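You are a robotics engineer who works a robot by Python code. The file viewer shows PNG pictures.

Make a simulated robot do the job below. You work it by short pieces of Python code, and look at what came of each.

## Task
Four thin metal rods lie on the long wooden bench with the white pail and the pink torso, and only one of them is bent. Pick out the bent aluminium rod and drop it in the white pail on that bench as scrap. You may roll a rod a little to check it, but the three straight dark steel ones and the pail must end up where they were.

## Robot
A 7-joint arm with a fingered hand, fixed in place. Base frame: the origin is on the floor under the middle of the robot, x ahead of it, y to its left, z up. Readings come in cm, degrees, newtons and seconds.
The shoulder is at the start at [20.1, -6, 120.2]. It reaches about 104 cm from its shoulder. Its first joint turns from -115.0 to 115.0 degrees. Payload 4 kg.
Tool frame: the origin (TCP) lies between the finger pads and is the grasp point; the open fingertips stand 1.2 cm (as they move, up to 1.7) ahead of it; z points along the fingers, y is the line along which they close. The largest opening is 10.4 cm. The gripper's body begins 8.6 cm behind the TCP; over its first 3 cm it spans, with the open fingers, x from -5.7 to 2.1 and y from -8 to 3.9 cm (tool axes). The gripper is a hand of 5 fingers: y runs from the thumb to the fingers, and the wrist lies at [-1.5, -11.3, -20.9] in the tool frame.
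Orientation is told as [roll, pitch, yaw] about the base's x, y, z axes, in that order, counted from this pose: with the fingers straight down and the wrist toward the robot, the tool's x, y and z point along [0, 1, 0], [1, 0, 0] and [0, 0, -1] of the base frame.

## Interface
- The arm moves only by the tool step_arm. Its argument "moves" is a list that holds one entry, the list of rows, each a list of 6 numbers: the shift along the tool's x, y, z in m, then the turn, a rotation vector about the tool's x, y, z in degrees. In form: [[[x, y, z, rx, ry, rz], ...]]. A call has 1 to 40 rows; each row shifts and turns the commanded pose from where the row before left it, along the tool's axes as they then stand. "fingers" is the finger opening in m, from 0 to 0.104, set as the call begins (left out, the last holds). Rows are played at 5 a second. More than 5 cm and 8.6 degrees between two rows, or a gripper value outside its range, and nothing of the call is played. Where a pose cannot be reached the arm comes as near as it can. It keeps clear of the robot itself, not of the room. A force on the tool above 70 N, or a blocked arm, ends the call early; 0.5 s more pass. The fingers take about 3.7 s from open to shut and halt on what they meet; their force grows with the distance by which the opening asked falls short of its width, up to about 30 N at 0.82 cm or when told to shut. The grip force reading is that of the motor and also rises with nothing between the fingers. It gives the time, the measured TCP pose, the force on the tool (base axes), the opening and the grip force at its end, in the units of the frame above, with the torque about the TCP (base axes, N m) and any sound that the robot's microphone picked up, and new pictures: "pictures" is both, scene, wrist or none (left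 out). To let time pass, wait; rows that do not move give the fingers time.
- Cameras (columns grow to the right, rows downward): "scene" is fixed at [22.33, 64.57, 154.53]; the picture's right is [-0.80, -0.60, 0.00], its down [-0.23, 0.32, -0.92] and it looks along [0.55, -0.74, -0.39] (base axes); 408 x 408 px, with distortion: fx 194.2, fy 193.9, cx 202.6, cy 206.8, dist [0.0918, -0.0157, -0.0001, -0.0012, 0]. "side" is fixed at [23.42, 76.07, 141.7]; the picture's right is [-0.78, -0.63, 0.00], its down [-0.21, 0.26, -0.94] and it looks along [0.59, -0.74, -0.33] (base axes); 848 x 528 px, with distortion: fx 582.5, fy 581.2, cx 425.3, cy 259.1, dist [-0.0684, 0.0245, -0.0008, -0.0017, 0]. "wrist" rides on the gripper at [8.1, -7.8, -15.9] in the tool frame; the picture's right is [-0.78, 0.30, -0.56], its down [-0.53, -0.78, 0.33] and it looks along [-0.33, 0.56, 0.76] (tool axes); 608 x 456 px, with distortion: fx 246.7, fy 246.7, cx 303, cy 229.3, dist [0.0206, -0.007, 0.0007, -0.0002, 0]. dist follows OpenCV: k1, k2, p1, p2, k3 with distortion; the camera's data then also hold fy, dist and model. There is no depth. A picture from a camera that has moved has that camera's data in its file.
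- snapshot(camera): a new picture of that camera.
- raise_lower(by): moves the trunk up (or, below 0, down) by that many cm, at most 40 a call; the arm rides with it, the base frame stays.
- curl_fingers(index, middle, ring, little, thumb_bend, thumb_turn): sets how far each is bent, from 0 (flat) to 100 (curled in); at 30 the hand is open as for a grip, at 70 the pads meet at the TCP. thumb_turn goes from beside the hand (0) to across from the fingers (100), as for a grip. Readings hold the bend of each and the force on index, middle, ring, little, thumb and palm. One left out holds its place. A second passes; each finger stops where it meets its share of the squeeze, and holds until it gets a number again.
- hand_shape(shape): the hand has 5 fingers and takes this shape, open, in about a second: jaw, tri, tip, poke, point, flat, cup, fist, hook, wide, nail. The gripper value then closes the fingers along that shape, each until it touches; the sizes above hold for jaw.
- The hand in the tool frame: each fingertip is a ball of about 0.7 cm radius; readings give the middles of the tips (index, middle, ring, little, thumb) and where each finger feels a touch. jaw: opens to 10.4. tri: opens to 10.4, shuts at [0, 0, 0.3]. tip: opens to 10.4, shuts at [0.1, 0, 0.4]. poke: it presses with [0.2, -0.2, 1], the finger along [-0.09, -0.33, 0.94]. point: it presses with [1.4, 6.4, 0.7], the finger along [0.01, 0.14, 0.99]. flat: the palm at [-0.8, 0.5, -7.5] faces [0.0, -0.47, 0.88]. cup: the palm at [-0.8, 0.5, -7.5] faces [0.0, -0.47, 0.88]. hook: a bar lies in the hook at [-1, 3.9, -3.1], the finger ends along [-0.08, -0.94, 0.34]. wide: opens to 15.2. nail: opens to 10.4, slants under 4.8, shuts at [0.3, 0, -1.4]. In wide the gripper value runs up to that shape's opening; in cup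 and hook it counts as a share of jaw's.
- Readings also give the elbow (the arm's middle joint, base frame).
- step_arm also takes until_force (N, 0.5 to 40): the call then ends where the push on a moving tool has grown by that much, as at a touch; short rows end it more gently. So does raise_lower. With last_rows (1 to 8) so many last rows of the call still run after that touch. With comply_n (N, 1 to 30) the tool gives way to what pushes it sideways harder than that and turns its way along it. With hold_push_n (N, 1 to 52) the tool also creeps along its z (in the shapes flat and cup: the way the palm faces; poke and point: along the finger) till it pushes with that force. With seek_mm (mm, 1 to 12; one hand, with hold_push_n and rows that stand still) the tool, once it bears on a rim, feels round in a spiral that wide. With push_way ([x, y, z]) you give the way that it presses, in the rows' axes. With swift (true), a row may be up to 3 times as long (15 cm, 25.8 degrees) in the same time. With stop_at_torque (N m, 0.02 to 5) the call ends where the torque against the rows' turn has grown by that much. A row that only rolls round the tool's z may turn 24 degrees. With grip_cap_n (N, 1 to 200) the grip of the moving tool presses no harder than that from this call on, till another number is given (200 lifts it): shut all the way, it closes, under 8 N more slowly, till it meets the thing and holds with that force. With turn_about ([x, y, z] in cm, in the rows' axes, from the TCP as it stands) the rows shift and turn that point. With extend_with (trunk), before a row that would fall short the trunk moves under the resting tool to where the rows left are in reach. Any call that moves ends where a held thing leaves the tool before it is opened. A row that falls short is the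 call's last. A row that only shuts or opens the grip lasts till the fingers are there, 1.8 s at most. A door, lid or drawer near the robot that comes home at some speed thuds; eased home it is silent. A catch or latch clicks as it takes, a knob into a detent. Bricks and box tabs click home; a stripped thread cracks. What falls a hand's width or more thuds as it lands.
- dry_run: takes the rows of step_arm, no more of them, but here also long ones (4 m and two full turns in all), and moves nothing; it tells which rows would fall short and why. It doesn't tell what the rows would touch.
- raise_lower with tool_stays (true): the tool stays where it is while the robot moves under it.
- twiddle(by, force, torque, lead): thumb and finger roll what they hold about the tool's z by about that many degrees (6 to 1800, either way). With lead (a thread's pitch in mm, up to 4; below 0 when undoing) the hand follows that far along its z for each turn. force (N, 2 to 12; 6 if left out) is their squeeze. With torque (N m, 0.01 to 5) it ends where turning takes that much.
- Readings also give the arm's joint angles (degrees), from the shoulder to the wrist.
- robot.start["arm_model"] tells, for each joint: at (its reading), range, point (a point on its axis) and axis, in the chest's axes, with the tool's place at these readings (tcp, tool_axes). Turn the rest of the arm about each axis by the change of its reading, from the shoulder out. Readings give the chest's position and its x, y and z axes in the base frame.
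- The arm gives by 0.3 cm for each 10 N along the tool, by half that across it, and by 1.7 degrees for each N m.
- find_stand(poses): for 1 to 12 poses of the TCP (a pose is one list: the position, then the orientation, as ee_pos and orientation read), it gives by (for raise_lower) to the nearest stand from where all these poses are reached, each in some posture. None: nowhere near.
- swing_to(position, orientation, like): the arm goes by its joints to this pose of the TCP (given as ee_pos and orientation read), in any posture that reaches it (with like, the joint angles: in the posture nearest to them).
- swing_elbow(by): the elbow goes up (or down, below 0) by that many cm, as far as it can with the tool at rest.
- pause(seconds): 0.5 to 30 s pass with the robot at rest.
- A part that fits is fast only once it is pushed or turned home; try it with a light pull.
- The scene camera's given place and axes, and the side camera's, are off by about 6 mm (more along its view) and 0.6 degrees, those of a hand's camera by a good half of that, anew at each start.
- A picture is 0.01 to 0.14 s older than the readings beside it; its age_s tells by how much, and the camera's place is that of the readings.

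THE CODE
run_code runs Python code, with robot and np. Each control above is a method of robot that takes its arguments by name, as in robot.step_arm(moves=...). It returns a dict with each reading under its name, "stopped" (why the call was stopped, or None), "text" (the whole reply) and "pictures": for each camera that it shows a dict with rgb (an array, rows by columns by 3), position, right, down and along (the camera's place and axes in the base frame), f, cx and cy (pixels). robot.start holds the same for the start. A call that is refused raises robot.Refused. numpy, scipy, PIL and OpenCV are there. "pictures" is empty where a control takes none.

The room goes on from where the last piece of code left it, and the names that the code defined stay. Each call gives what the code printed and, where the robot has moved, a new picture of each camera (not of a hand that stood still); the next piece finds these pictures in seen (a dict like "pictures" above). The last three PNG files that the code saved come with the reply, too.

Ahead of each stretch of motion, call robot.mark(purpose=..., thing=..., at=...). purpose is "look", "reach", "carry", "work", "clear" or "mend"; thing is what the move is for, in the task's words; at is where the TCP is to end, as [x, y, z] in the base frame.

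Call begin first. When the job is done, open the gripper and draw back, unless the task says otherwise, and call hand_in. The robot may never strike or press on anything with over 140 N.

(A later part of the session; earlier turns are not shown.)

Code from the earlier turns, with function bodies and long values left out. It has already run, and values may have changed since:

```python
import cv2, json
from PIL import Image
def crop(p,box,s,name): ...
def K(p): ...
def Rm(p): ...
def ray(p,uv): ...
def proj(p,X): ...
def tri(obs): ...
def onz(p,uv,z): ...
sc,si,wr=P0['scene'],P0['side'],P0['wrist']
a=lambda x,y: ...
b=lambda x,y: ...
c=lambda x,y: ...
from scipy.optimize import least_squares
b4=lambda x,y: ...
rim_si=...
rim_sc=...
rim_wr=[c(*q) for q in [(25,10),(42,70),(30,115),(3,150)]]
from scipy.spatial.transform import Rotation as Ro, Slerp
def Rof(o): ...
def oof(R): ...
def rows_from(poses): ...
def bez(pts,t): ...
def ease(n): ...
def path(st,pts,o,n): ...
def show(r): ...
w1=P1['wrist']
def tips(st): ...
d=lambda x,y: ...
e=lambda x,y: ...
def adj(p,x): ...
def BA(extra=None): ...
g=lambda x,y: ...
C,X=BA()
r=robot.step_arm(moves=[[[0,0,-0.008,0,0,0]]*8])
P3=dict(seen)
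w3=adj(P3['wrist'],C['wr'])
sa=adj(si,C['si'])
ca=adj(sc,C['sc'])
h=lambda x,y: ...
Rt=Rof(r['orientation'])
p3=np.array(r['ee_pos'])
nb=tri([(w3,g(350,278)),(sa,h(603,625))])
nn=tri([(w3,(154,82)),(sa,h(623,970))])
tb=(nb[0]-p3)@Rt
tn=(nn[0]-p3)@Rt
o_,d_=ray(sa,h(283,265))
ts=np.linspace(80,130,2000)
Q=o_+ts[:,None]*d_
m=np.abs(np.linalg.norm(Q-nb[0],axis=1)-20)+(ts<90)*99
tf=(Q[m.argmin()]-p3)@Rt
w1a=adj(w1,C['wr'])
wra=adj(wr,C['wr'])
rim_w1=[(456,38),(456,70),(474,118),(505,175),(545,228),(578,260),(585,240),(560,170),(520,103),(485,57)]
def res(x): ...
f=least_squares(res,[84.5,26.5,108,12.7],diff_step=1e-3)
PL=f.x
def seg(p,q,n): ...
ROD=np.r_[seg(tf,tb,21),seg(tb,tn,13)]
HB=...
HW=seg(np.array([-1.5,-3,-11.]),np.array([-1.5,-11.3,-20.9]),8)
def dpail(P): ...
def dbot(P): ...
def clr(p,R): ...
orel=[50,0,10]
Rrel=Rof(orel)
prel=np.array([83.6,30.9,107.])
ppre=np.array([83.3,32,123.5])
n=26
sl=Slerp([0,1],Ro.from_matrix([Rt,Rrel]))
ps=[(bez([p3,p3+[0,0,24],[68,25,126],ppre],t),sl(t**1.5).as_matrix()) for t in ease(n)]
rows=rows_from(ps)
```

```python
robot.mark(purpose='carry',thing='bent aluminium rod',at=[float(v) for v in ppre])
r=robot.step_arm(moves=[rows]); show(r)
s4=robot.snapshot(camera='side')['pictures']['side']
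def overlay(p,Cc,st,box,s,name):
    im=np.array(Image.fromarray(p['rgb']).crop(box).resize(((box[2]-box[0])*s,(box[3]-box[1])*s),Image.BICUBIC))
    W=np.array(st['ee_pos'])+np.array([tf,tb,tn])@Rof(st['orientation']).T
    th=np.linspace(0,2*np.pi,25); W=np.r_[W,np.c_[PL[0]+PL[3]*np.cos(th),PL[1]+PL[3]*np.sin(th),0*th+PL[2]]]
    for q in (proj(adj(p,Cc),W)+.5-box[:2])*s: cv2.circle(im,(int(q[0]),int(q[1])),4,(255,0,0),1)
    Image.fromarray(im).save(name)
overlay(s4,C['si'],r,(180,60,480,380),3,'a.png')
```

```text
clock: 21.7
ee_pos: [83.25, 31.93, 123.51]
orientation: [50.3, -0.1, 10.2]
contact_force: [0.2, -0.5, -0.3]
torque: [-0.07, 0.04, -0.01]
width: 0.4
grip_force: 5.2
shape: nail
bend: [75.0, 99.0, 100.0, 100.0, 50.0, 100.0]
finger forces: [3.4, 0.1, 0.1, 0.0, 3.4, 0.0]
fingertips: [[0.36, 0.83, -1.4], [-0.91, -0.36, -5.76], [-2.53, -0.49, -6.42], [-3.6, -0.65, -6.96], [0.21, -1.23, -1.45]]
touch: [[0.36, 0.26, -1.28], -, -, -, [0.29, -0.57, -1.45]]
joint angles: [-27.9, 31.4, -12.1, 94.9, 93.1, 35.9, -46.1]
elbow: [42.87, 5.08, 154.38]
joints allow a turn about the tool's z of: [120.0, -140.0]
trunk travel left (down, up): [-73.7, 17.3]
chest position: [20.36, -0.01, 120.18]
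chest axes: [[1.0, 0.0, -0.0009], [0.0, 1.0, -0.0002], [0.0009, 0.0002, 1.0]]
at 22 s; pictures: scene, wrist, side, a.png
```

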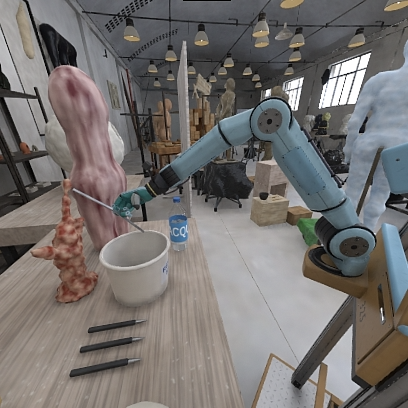

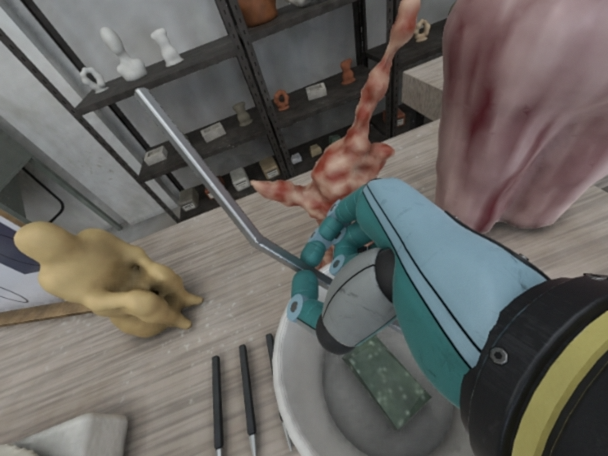

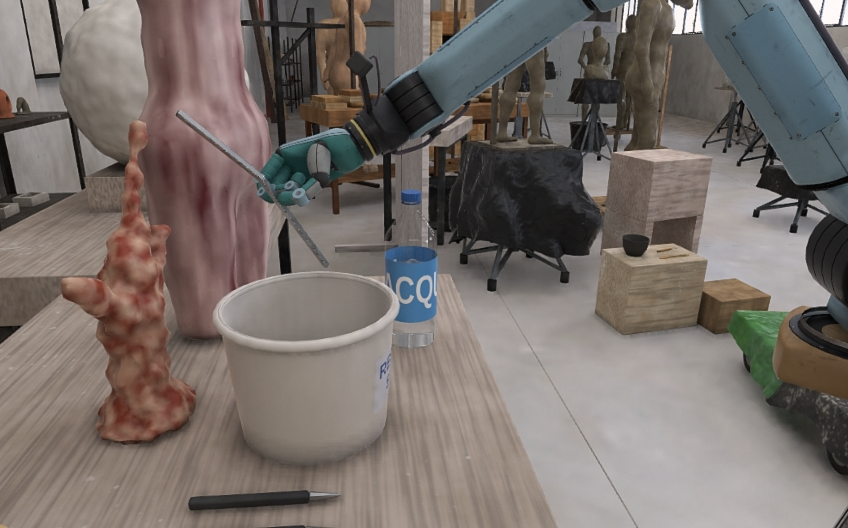

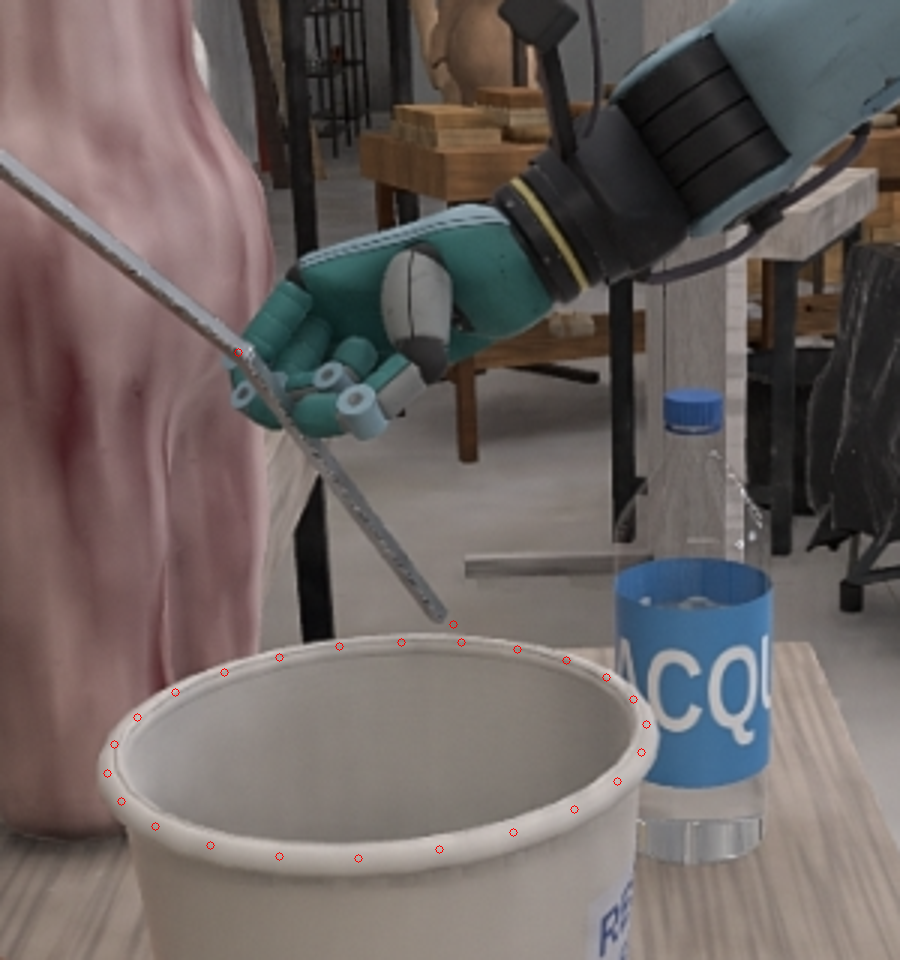

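```python
r4=r; w4=seen['wrist']; w4a=adj(w4,C['wr'])
overlay(w4,C['wr'],r,(260,280,500,456),5,'a.png')
for z in (89,91,93):
    print(z,[onz(w4a,q,z)[:2] for q in [(375,338),(345,358),(398,430),(431,398)]])
print([onz(w4a,q,89)[:2] for q in [(324,385),(332,420),(360,448),(440,440),(455,415)]])
```

```text
89 [array([89.97, 29.53]), array([84.44, 33.36]), array([78.67, 22.47]), array([84.88, 19.07])]
91 [array([89.45, 29.31]), array([84.13, 32.98]), array([78.59, 22.53]), array([84.55, 19.26])]
93 [array([88.92, 29.08]), array([83.82, 32.6 ]), array([78.51, 22.58]), array([84.23, 19.44])]
[array([78.88, 35.11]), array([75.09, 31.91]), array([74.02, 26.8 ]), array([80.3 , 17.05]), array([84.24, 15.7 ])]
at 22 s; pictures: a.png
```

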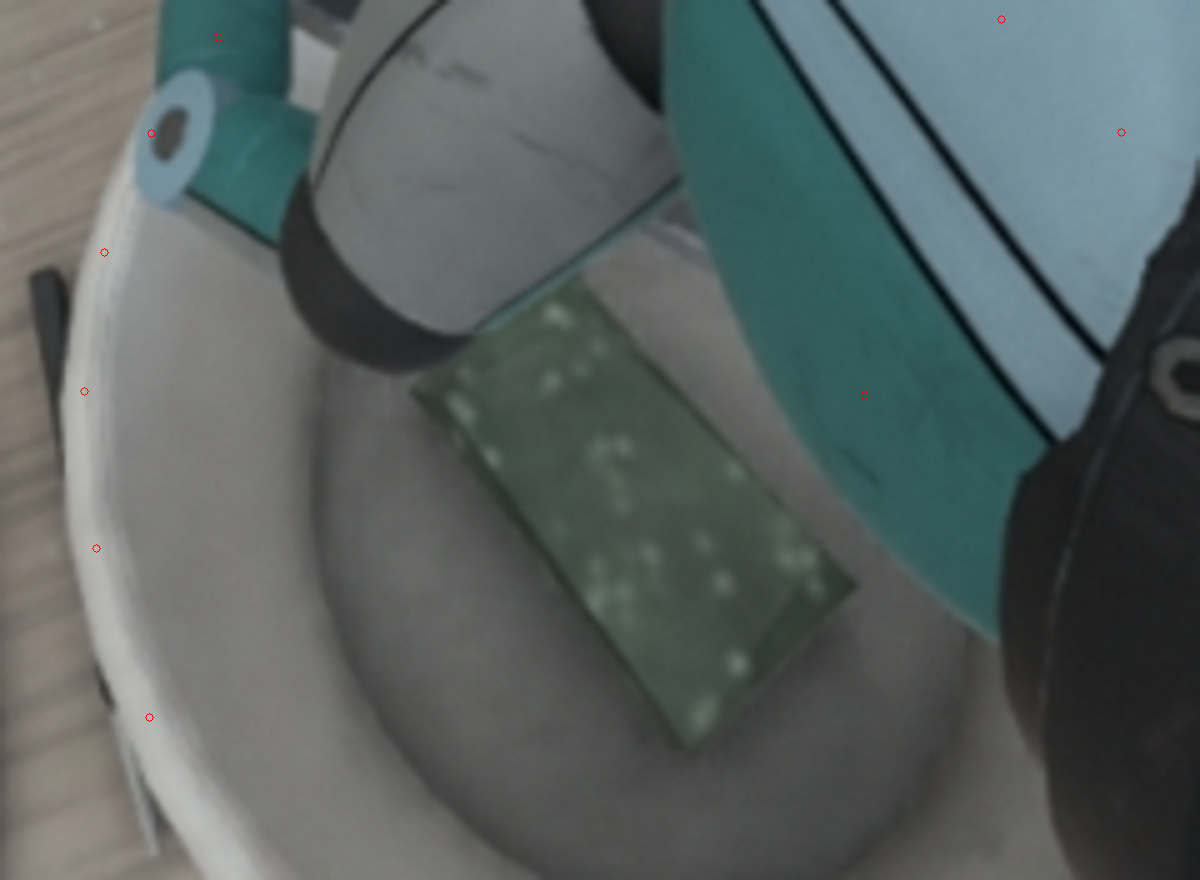

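```python
p4=np.array(r['ee_pos']); R4=Rof(r['orientation'])
tf=np.array([-15.3,-0.15,-0.7]); tn=np.array([15.5,4.8,-1.1]); ROD=np.r_[seg(tf,tb,21),seg(tb,tn,13)]
orel=[49,0,20]; prel=np.array([84.6,30.5,107.]); Rrel=Rof(orel)
ps=path(r,[prel],orel,12)
cl=np.array([clr(p,R) for p,R in ps]); print(cl.min(0),prel+Rrel@tf,prel+Rrel@tn)
rows=rows_from(ps); t=robot.dry_run(moves=[rows])['text']; print(t)
if t.startswith('every') and cl.min(0)[:2].min()>2.2:
    robot.mark(purpose='carry',thing='bent aluminium rod',at=[float(v) for v in prel])
    r=robot.step_arm(moves=[rows]); show(r)
    overlay(robot.snapshot(camera='side')['pictures']['side'],C['si'],r,(170,160,470,420),4,'a.png')
```

```text
[ 4.03  2.24 19.93  9.14 95.91] [88.07 20.52 95.91] [ 85.92  40.92 119.42]
every row is in reach
fingertips at the last pose, as now bent (base frame): [[85.7, 29.9, 108.2], [86.0, 25.7, 110.0], [86.4, 24.2, 109.3], [86.6, 23.1, 108.8], [83.8, 29.1, 108.1]]
clock: 24.4
ee_pos: [84.69, 30.53, 106.99]
orientation: [49.1, -0.1, 19.7]
contact_force: [-0.3, 0.2, -1.2]
torque: [0.01, -0.02, 0.0]
width: 0.34
grip_force: 4.7
shape: nail
bend: [75.0, 99.0, 100.0, 100.0, 50.0, 100.0]
finger forces: [4.1, 0.1, 0.1, 0.0, 4.2, 0.0]
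fingertips: [[0.36, 0.83, -1.4], [-0.91, -0.36, -5.76], [-2.53, -0.49, -6.42], [-3.6, -0.65, -6.96], [0.46, -1.09, -1.55]]
touch: [[0.37, 0.29, -1.33], -, -, -, [0.27, -0.51, -1.39]]
joint angles: [-22.9, 48.6, -10.5, 91.3, 101.8, 46.3, -67.1]
elbow: [52.15, 6.71, 145.23]
joints allow a turn about the tool's z of: [130.0, -110.0]
trunk travel left (down, up): [-73.7, 17.3]
chest position: [20.37, -0.01, 120.2]
chest axes: [[1.0, 0.0, -0.0011], [0.0, 1.0, -0.0002], [0.0011, 0.0002, 1.0]]
at 24 s; pictures: scene, wrist, side, a.png
```

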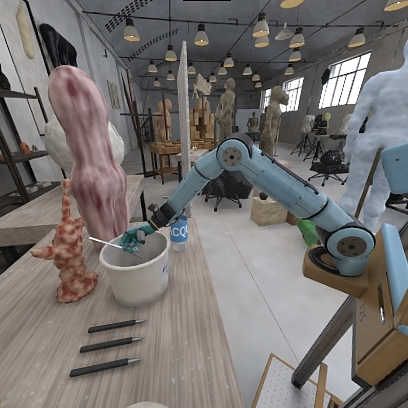

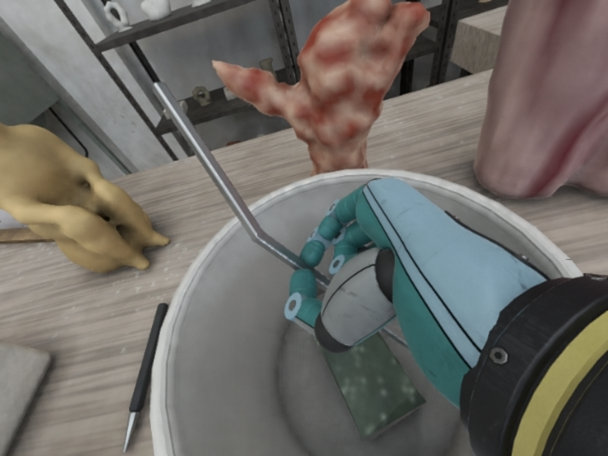

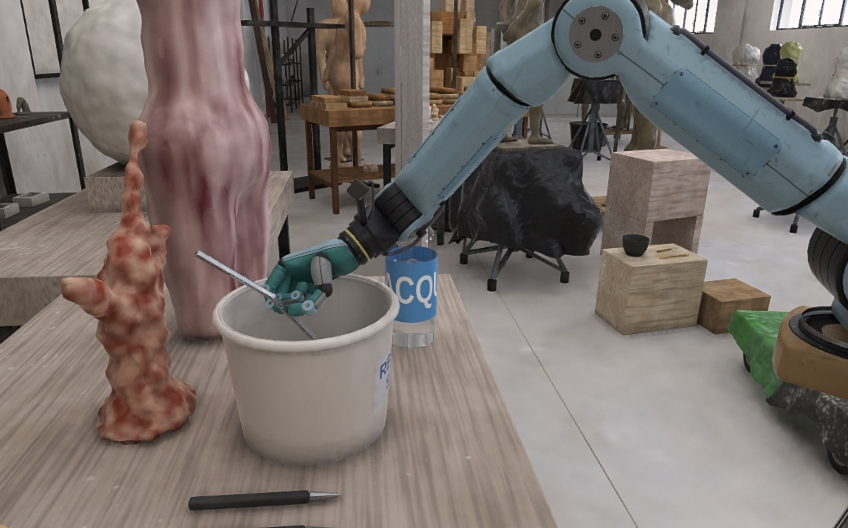

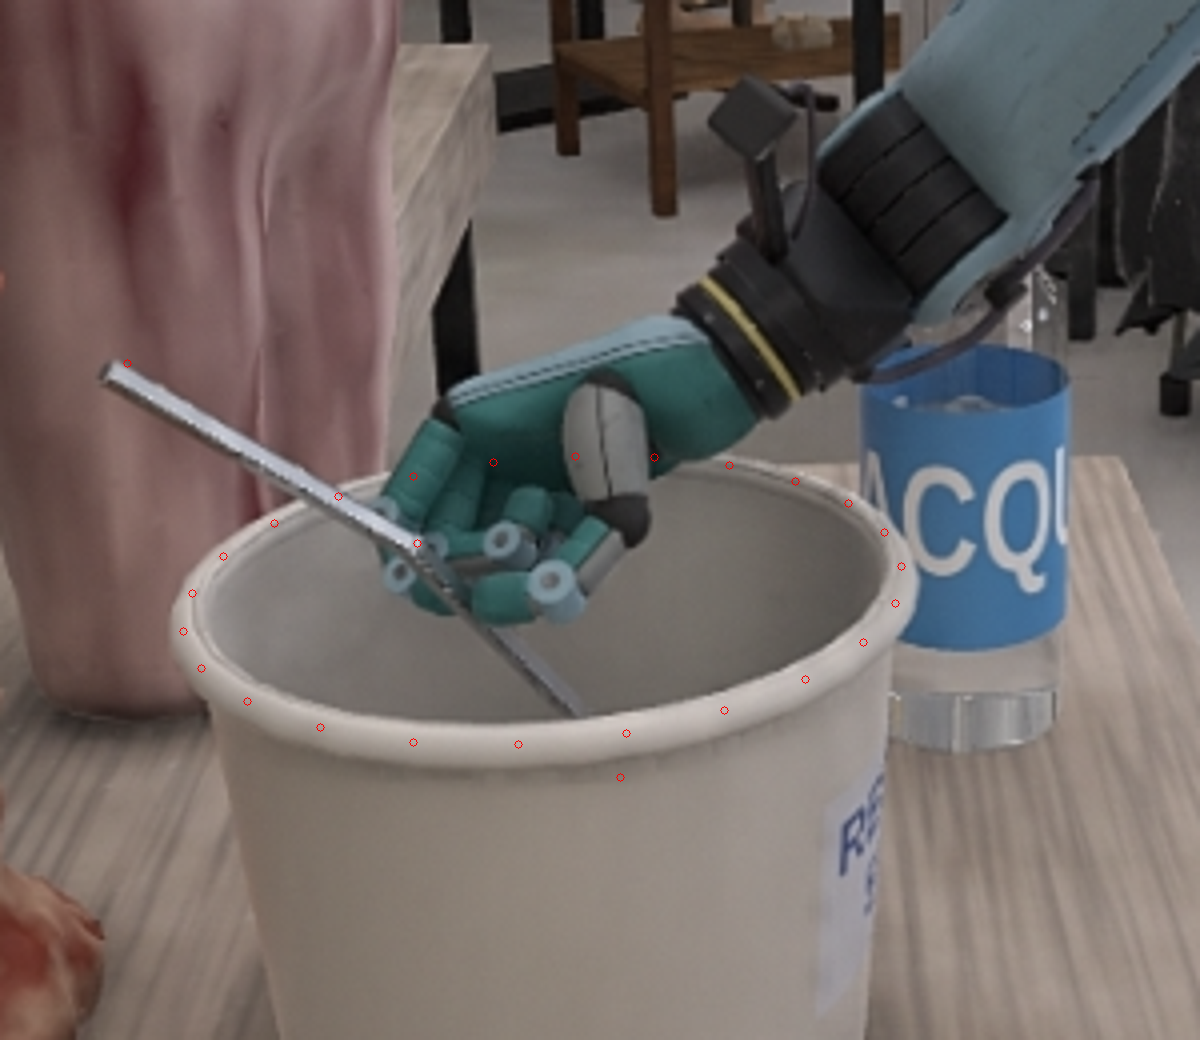

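```python
w5=seen['wrist']
robot.mark(purpose='clear',thing='bent aluminium rod',at=[float(v) for v in r['ee_pos']])
r=robot.step_arm(moves=[[[0]*6]*6],fingers=0.04); show(r)
overlay(robot.snapshot(camera='side')['pictures']['side'],C['si'],r,(170,160,470,420),4,'a.png')
```

```text
clock: 26.9
ee_pos: [84.69, 30.53, 107.04]
orientation: [49.1, -0.1, 19.7]
contact_force: [0.7, -0.7, -0.3]
mean force: [-0.14, 0.0, -0.17]
torque: [0.0, -0.01, 0.01]
width: 3.97
grip_force: 0.0
shape: nail
bend: [65.0, 93.0, 95.0, 96.0, 43.0, 100.0]
finger forces: [0.1, 0.1, 0.0, 0.0, 0.1, 0.0]
fingertips: [[0.15, 2.64, -1.32], [-0.87, -0.42, -4.79], [-2.53, -0.63, -5.49], [-3.57, -0.82, -6.19], [0.07, -2.76, -1.5]]
joint angles: [-22.9, 48.6, -10.5, 91.3, 101.8, 46.3, -67.1]
elbow: [52.15, 6.71, 145.23]
joints allow a turn about the tool's z of: [130.0, -110.0]
trunk travel left (down, up): [-73.7, 17.3]
chest position: [20.37, -0.01, 120.2]
chest axes: [[1.0, 0.0, -0.001], [0.0, 1.0, -0.0002], [0.001, 0.0002, 1.0]]
at 27 s; pictures: scene, wrist, side, a.png
```

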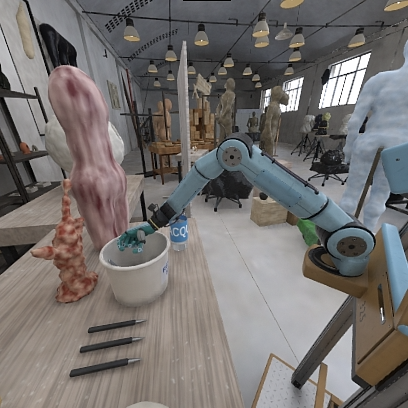

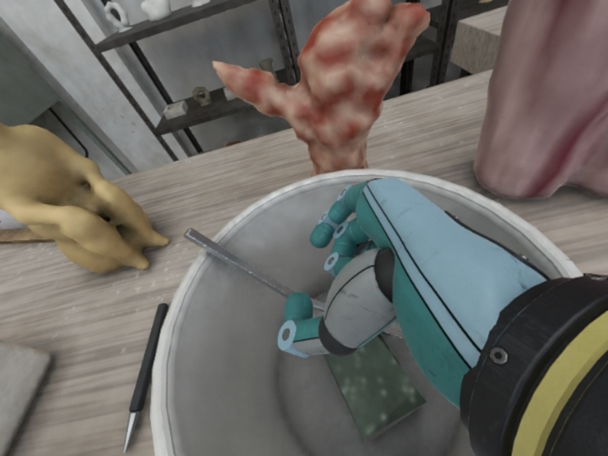

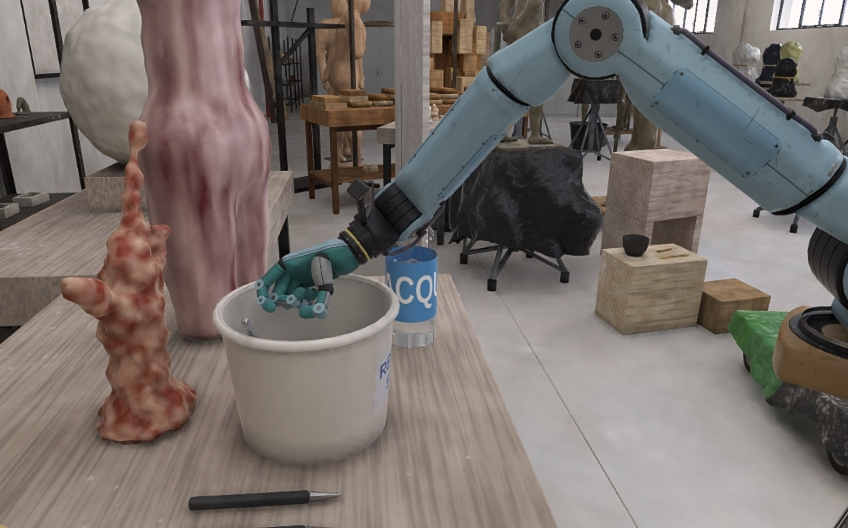

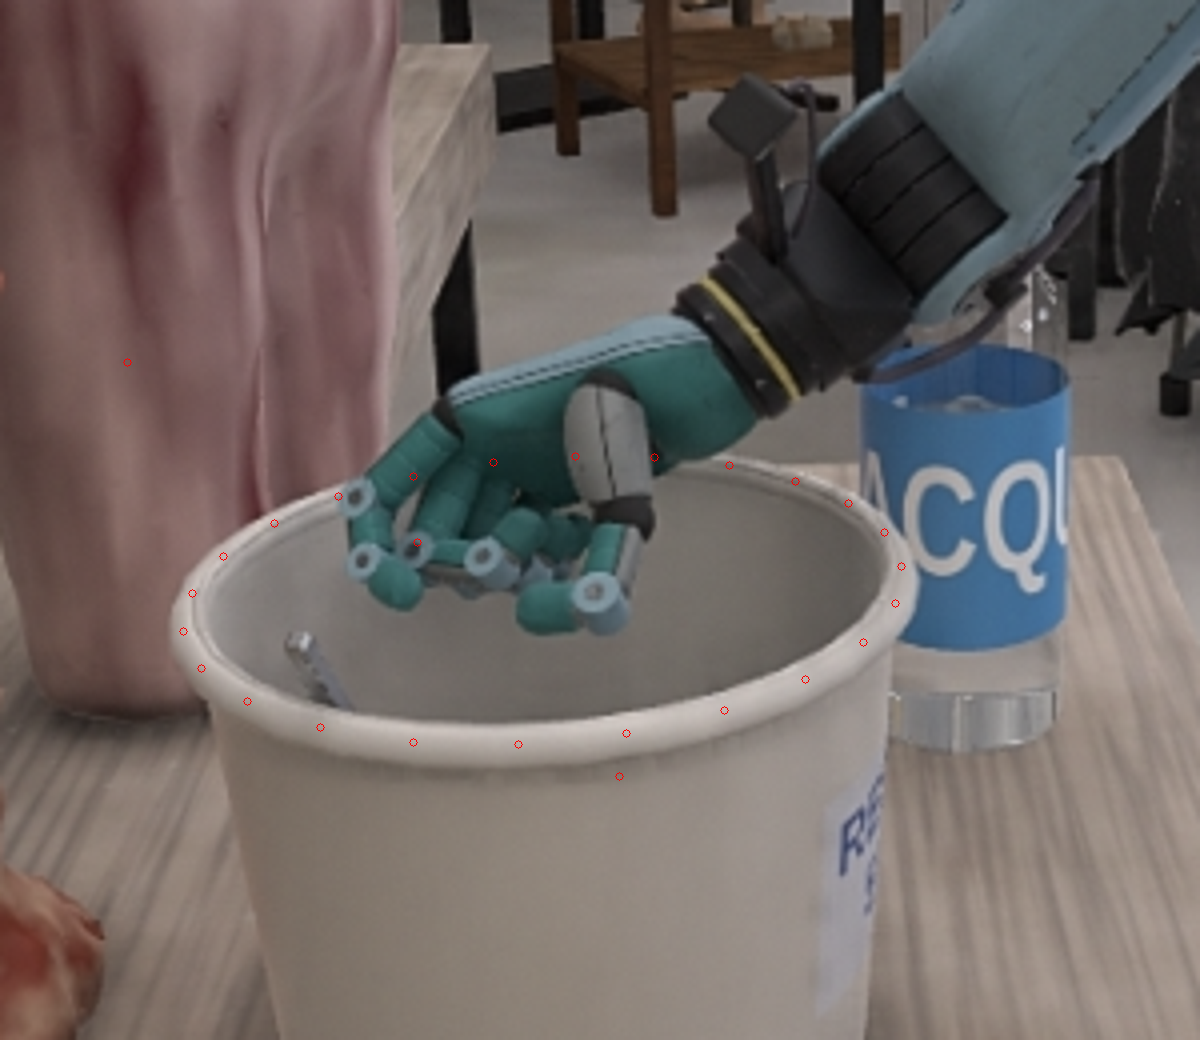

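```python
w6=seen['wrist']; s6=seen['side']
pe=np.array([76,21,130.]); oe=[30,0,20]
ps=path(r,[[84,30,121],pe],oe,12)
print(np.array([clr(p,R) for p,R in ps]).min(0)[[1,3]])
rows=rows_from(ps); t=robot.dry_run(moves=[rows])['text']; print(t)
if t.startswith('every'):
    robot.mark(purpose='clear',thing='bent aluminium rod',at=[float(v) for v in pe])
    r=robot.step_arm(moves=[rows],fingers=0.10); show(r)
    w7=robot.snapshot(camera='wrist')['pictures']['wrist']; s7=robot.snapshot(camera='side')['pictures']['side']; c7=robot.snapshot(camera='scene')['pictures']['scene']
    crop(w7,(120,90,420,390),4,'a.png')
    Image.fromarray(np.hstack([sc['rgb'][180:,20:240],c7['rgb'][180:,20:240]])).resize((1320,684),Image.BICUBIC).save('b.png')
    Image.fromarray((np.abs(s7['rgb'].astype(int)-si['rgb'])*3).clip(0,255).astype('uint8')).save('c.png')
```

```text
[2.23 9.18]
every row is in reach
fingertips at the last pose, as now bent (base frame): [[78.7, 21.4, 131.1], [76.7, 17.9, 133.7], [77.0, 16.1, 133.5], [77.3, 14.9, 133.5], [73.5, 19.4, 131.3]]
clock: 29.8
ee_pos: [76.0, 20.88, 129.98]
orientation: [29.7, 0.2, 19.9]
contact_force: [0.6, -0.8, -0.3]
torque: [-0.01, -0.02, 0.01]
width: 9.3
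grip_force: 0.0
shape: nail
bend: [32.0, 93.0, 95.0, 96.0, 33.0, 97.0]
finger forces: [0.1, 0.1, 0.0, 0.0, 0.0, 0.0]
fingertips: [[0.01, 5.67, 0.28], [-0.87, -0.42, -4.79], [-2.53, -0.63, -5.49], [-3.57, -0.82, -6.19], [-0.03, -5.75, 0.24]]
joint angles: [-34.4, 16.3, -25.1, 100.5, 58.7, 41.8, -35.4]
elbow: [33.55, 1.54, 160.02]
joints allow a turn about the tool's z of: [130.0, -140.0]
trunk travel left (down, up): [-73.7, 17.3]
chest position: [20.34, -0.02, 120.21]
chest axes: [[1.0, 0.0, -0.0008], [0.0, 1.0, 0.0], [0.0008, 0.0, 1.0]]
at 30 s; pictures: scene, wrist, side, a.png, b.png, c.png
```

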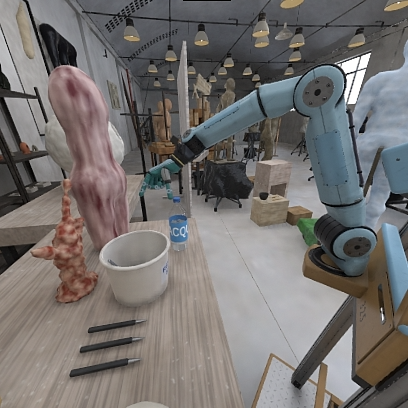

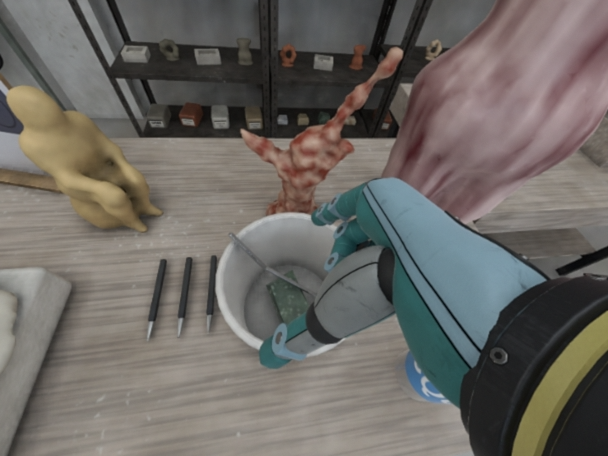

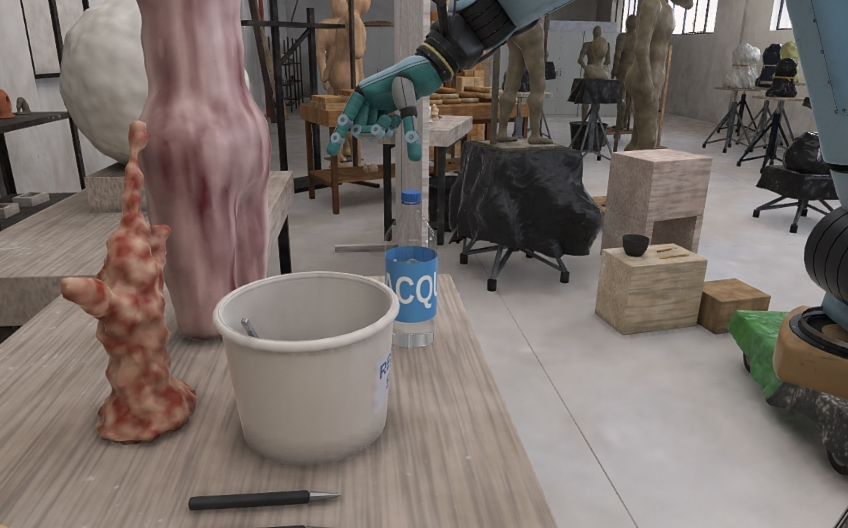

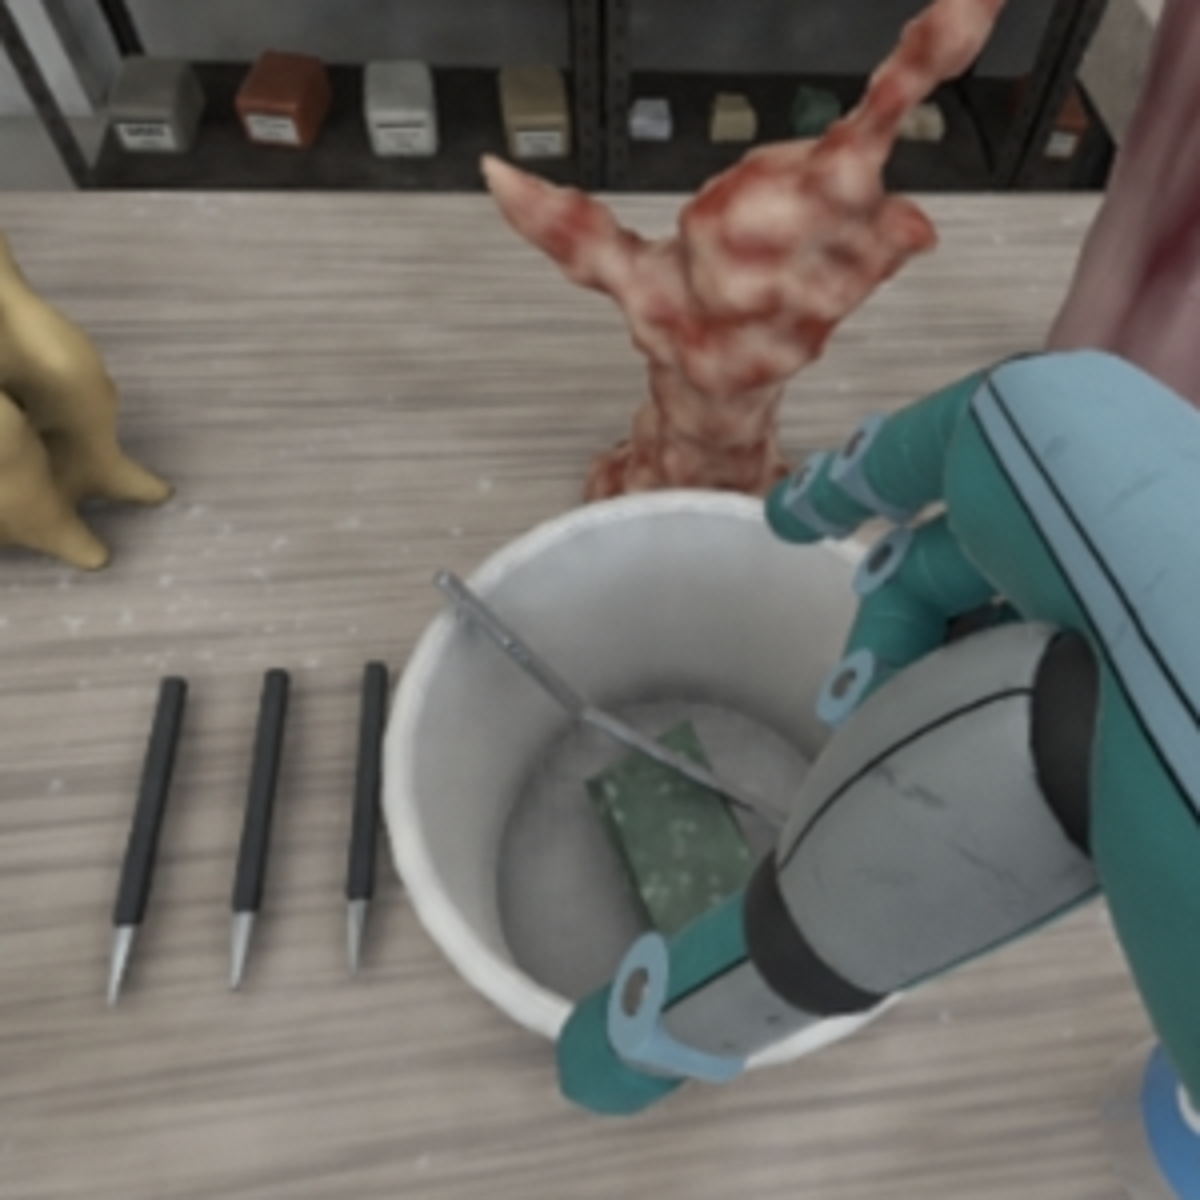

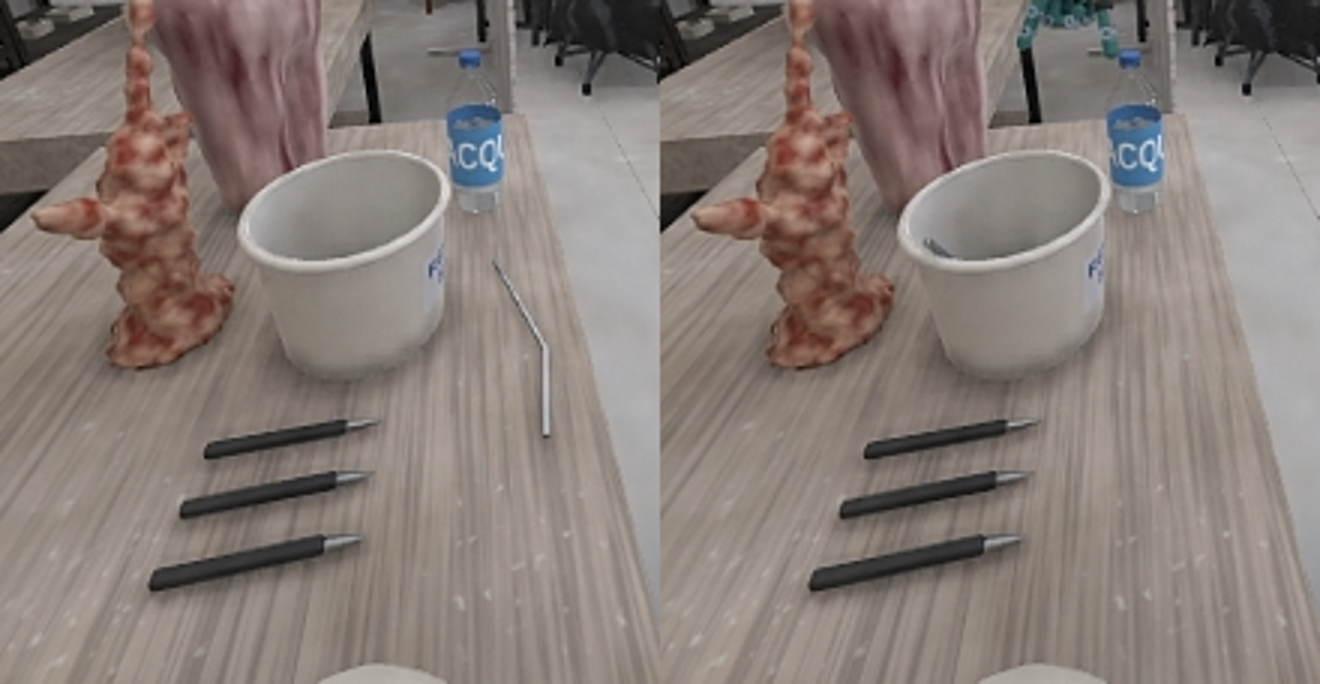

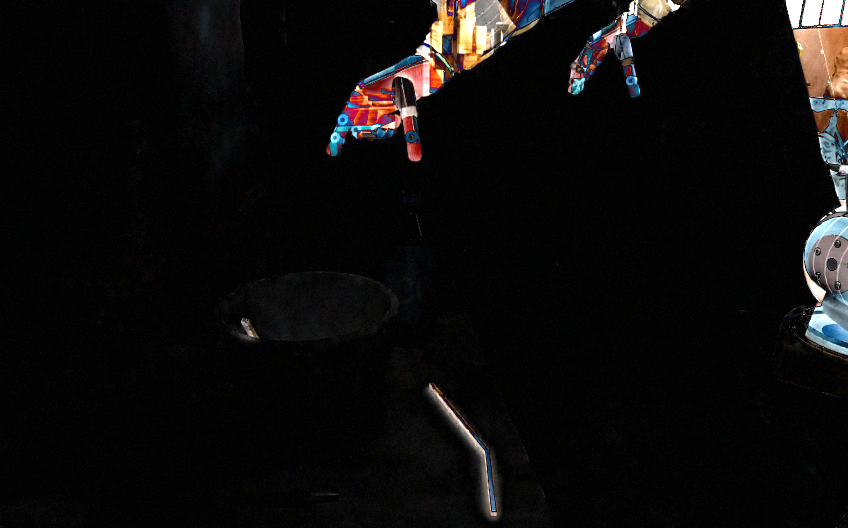

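Request:
hand_in()

```text
Handed in.
```

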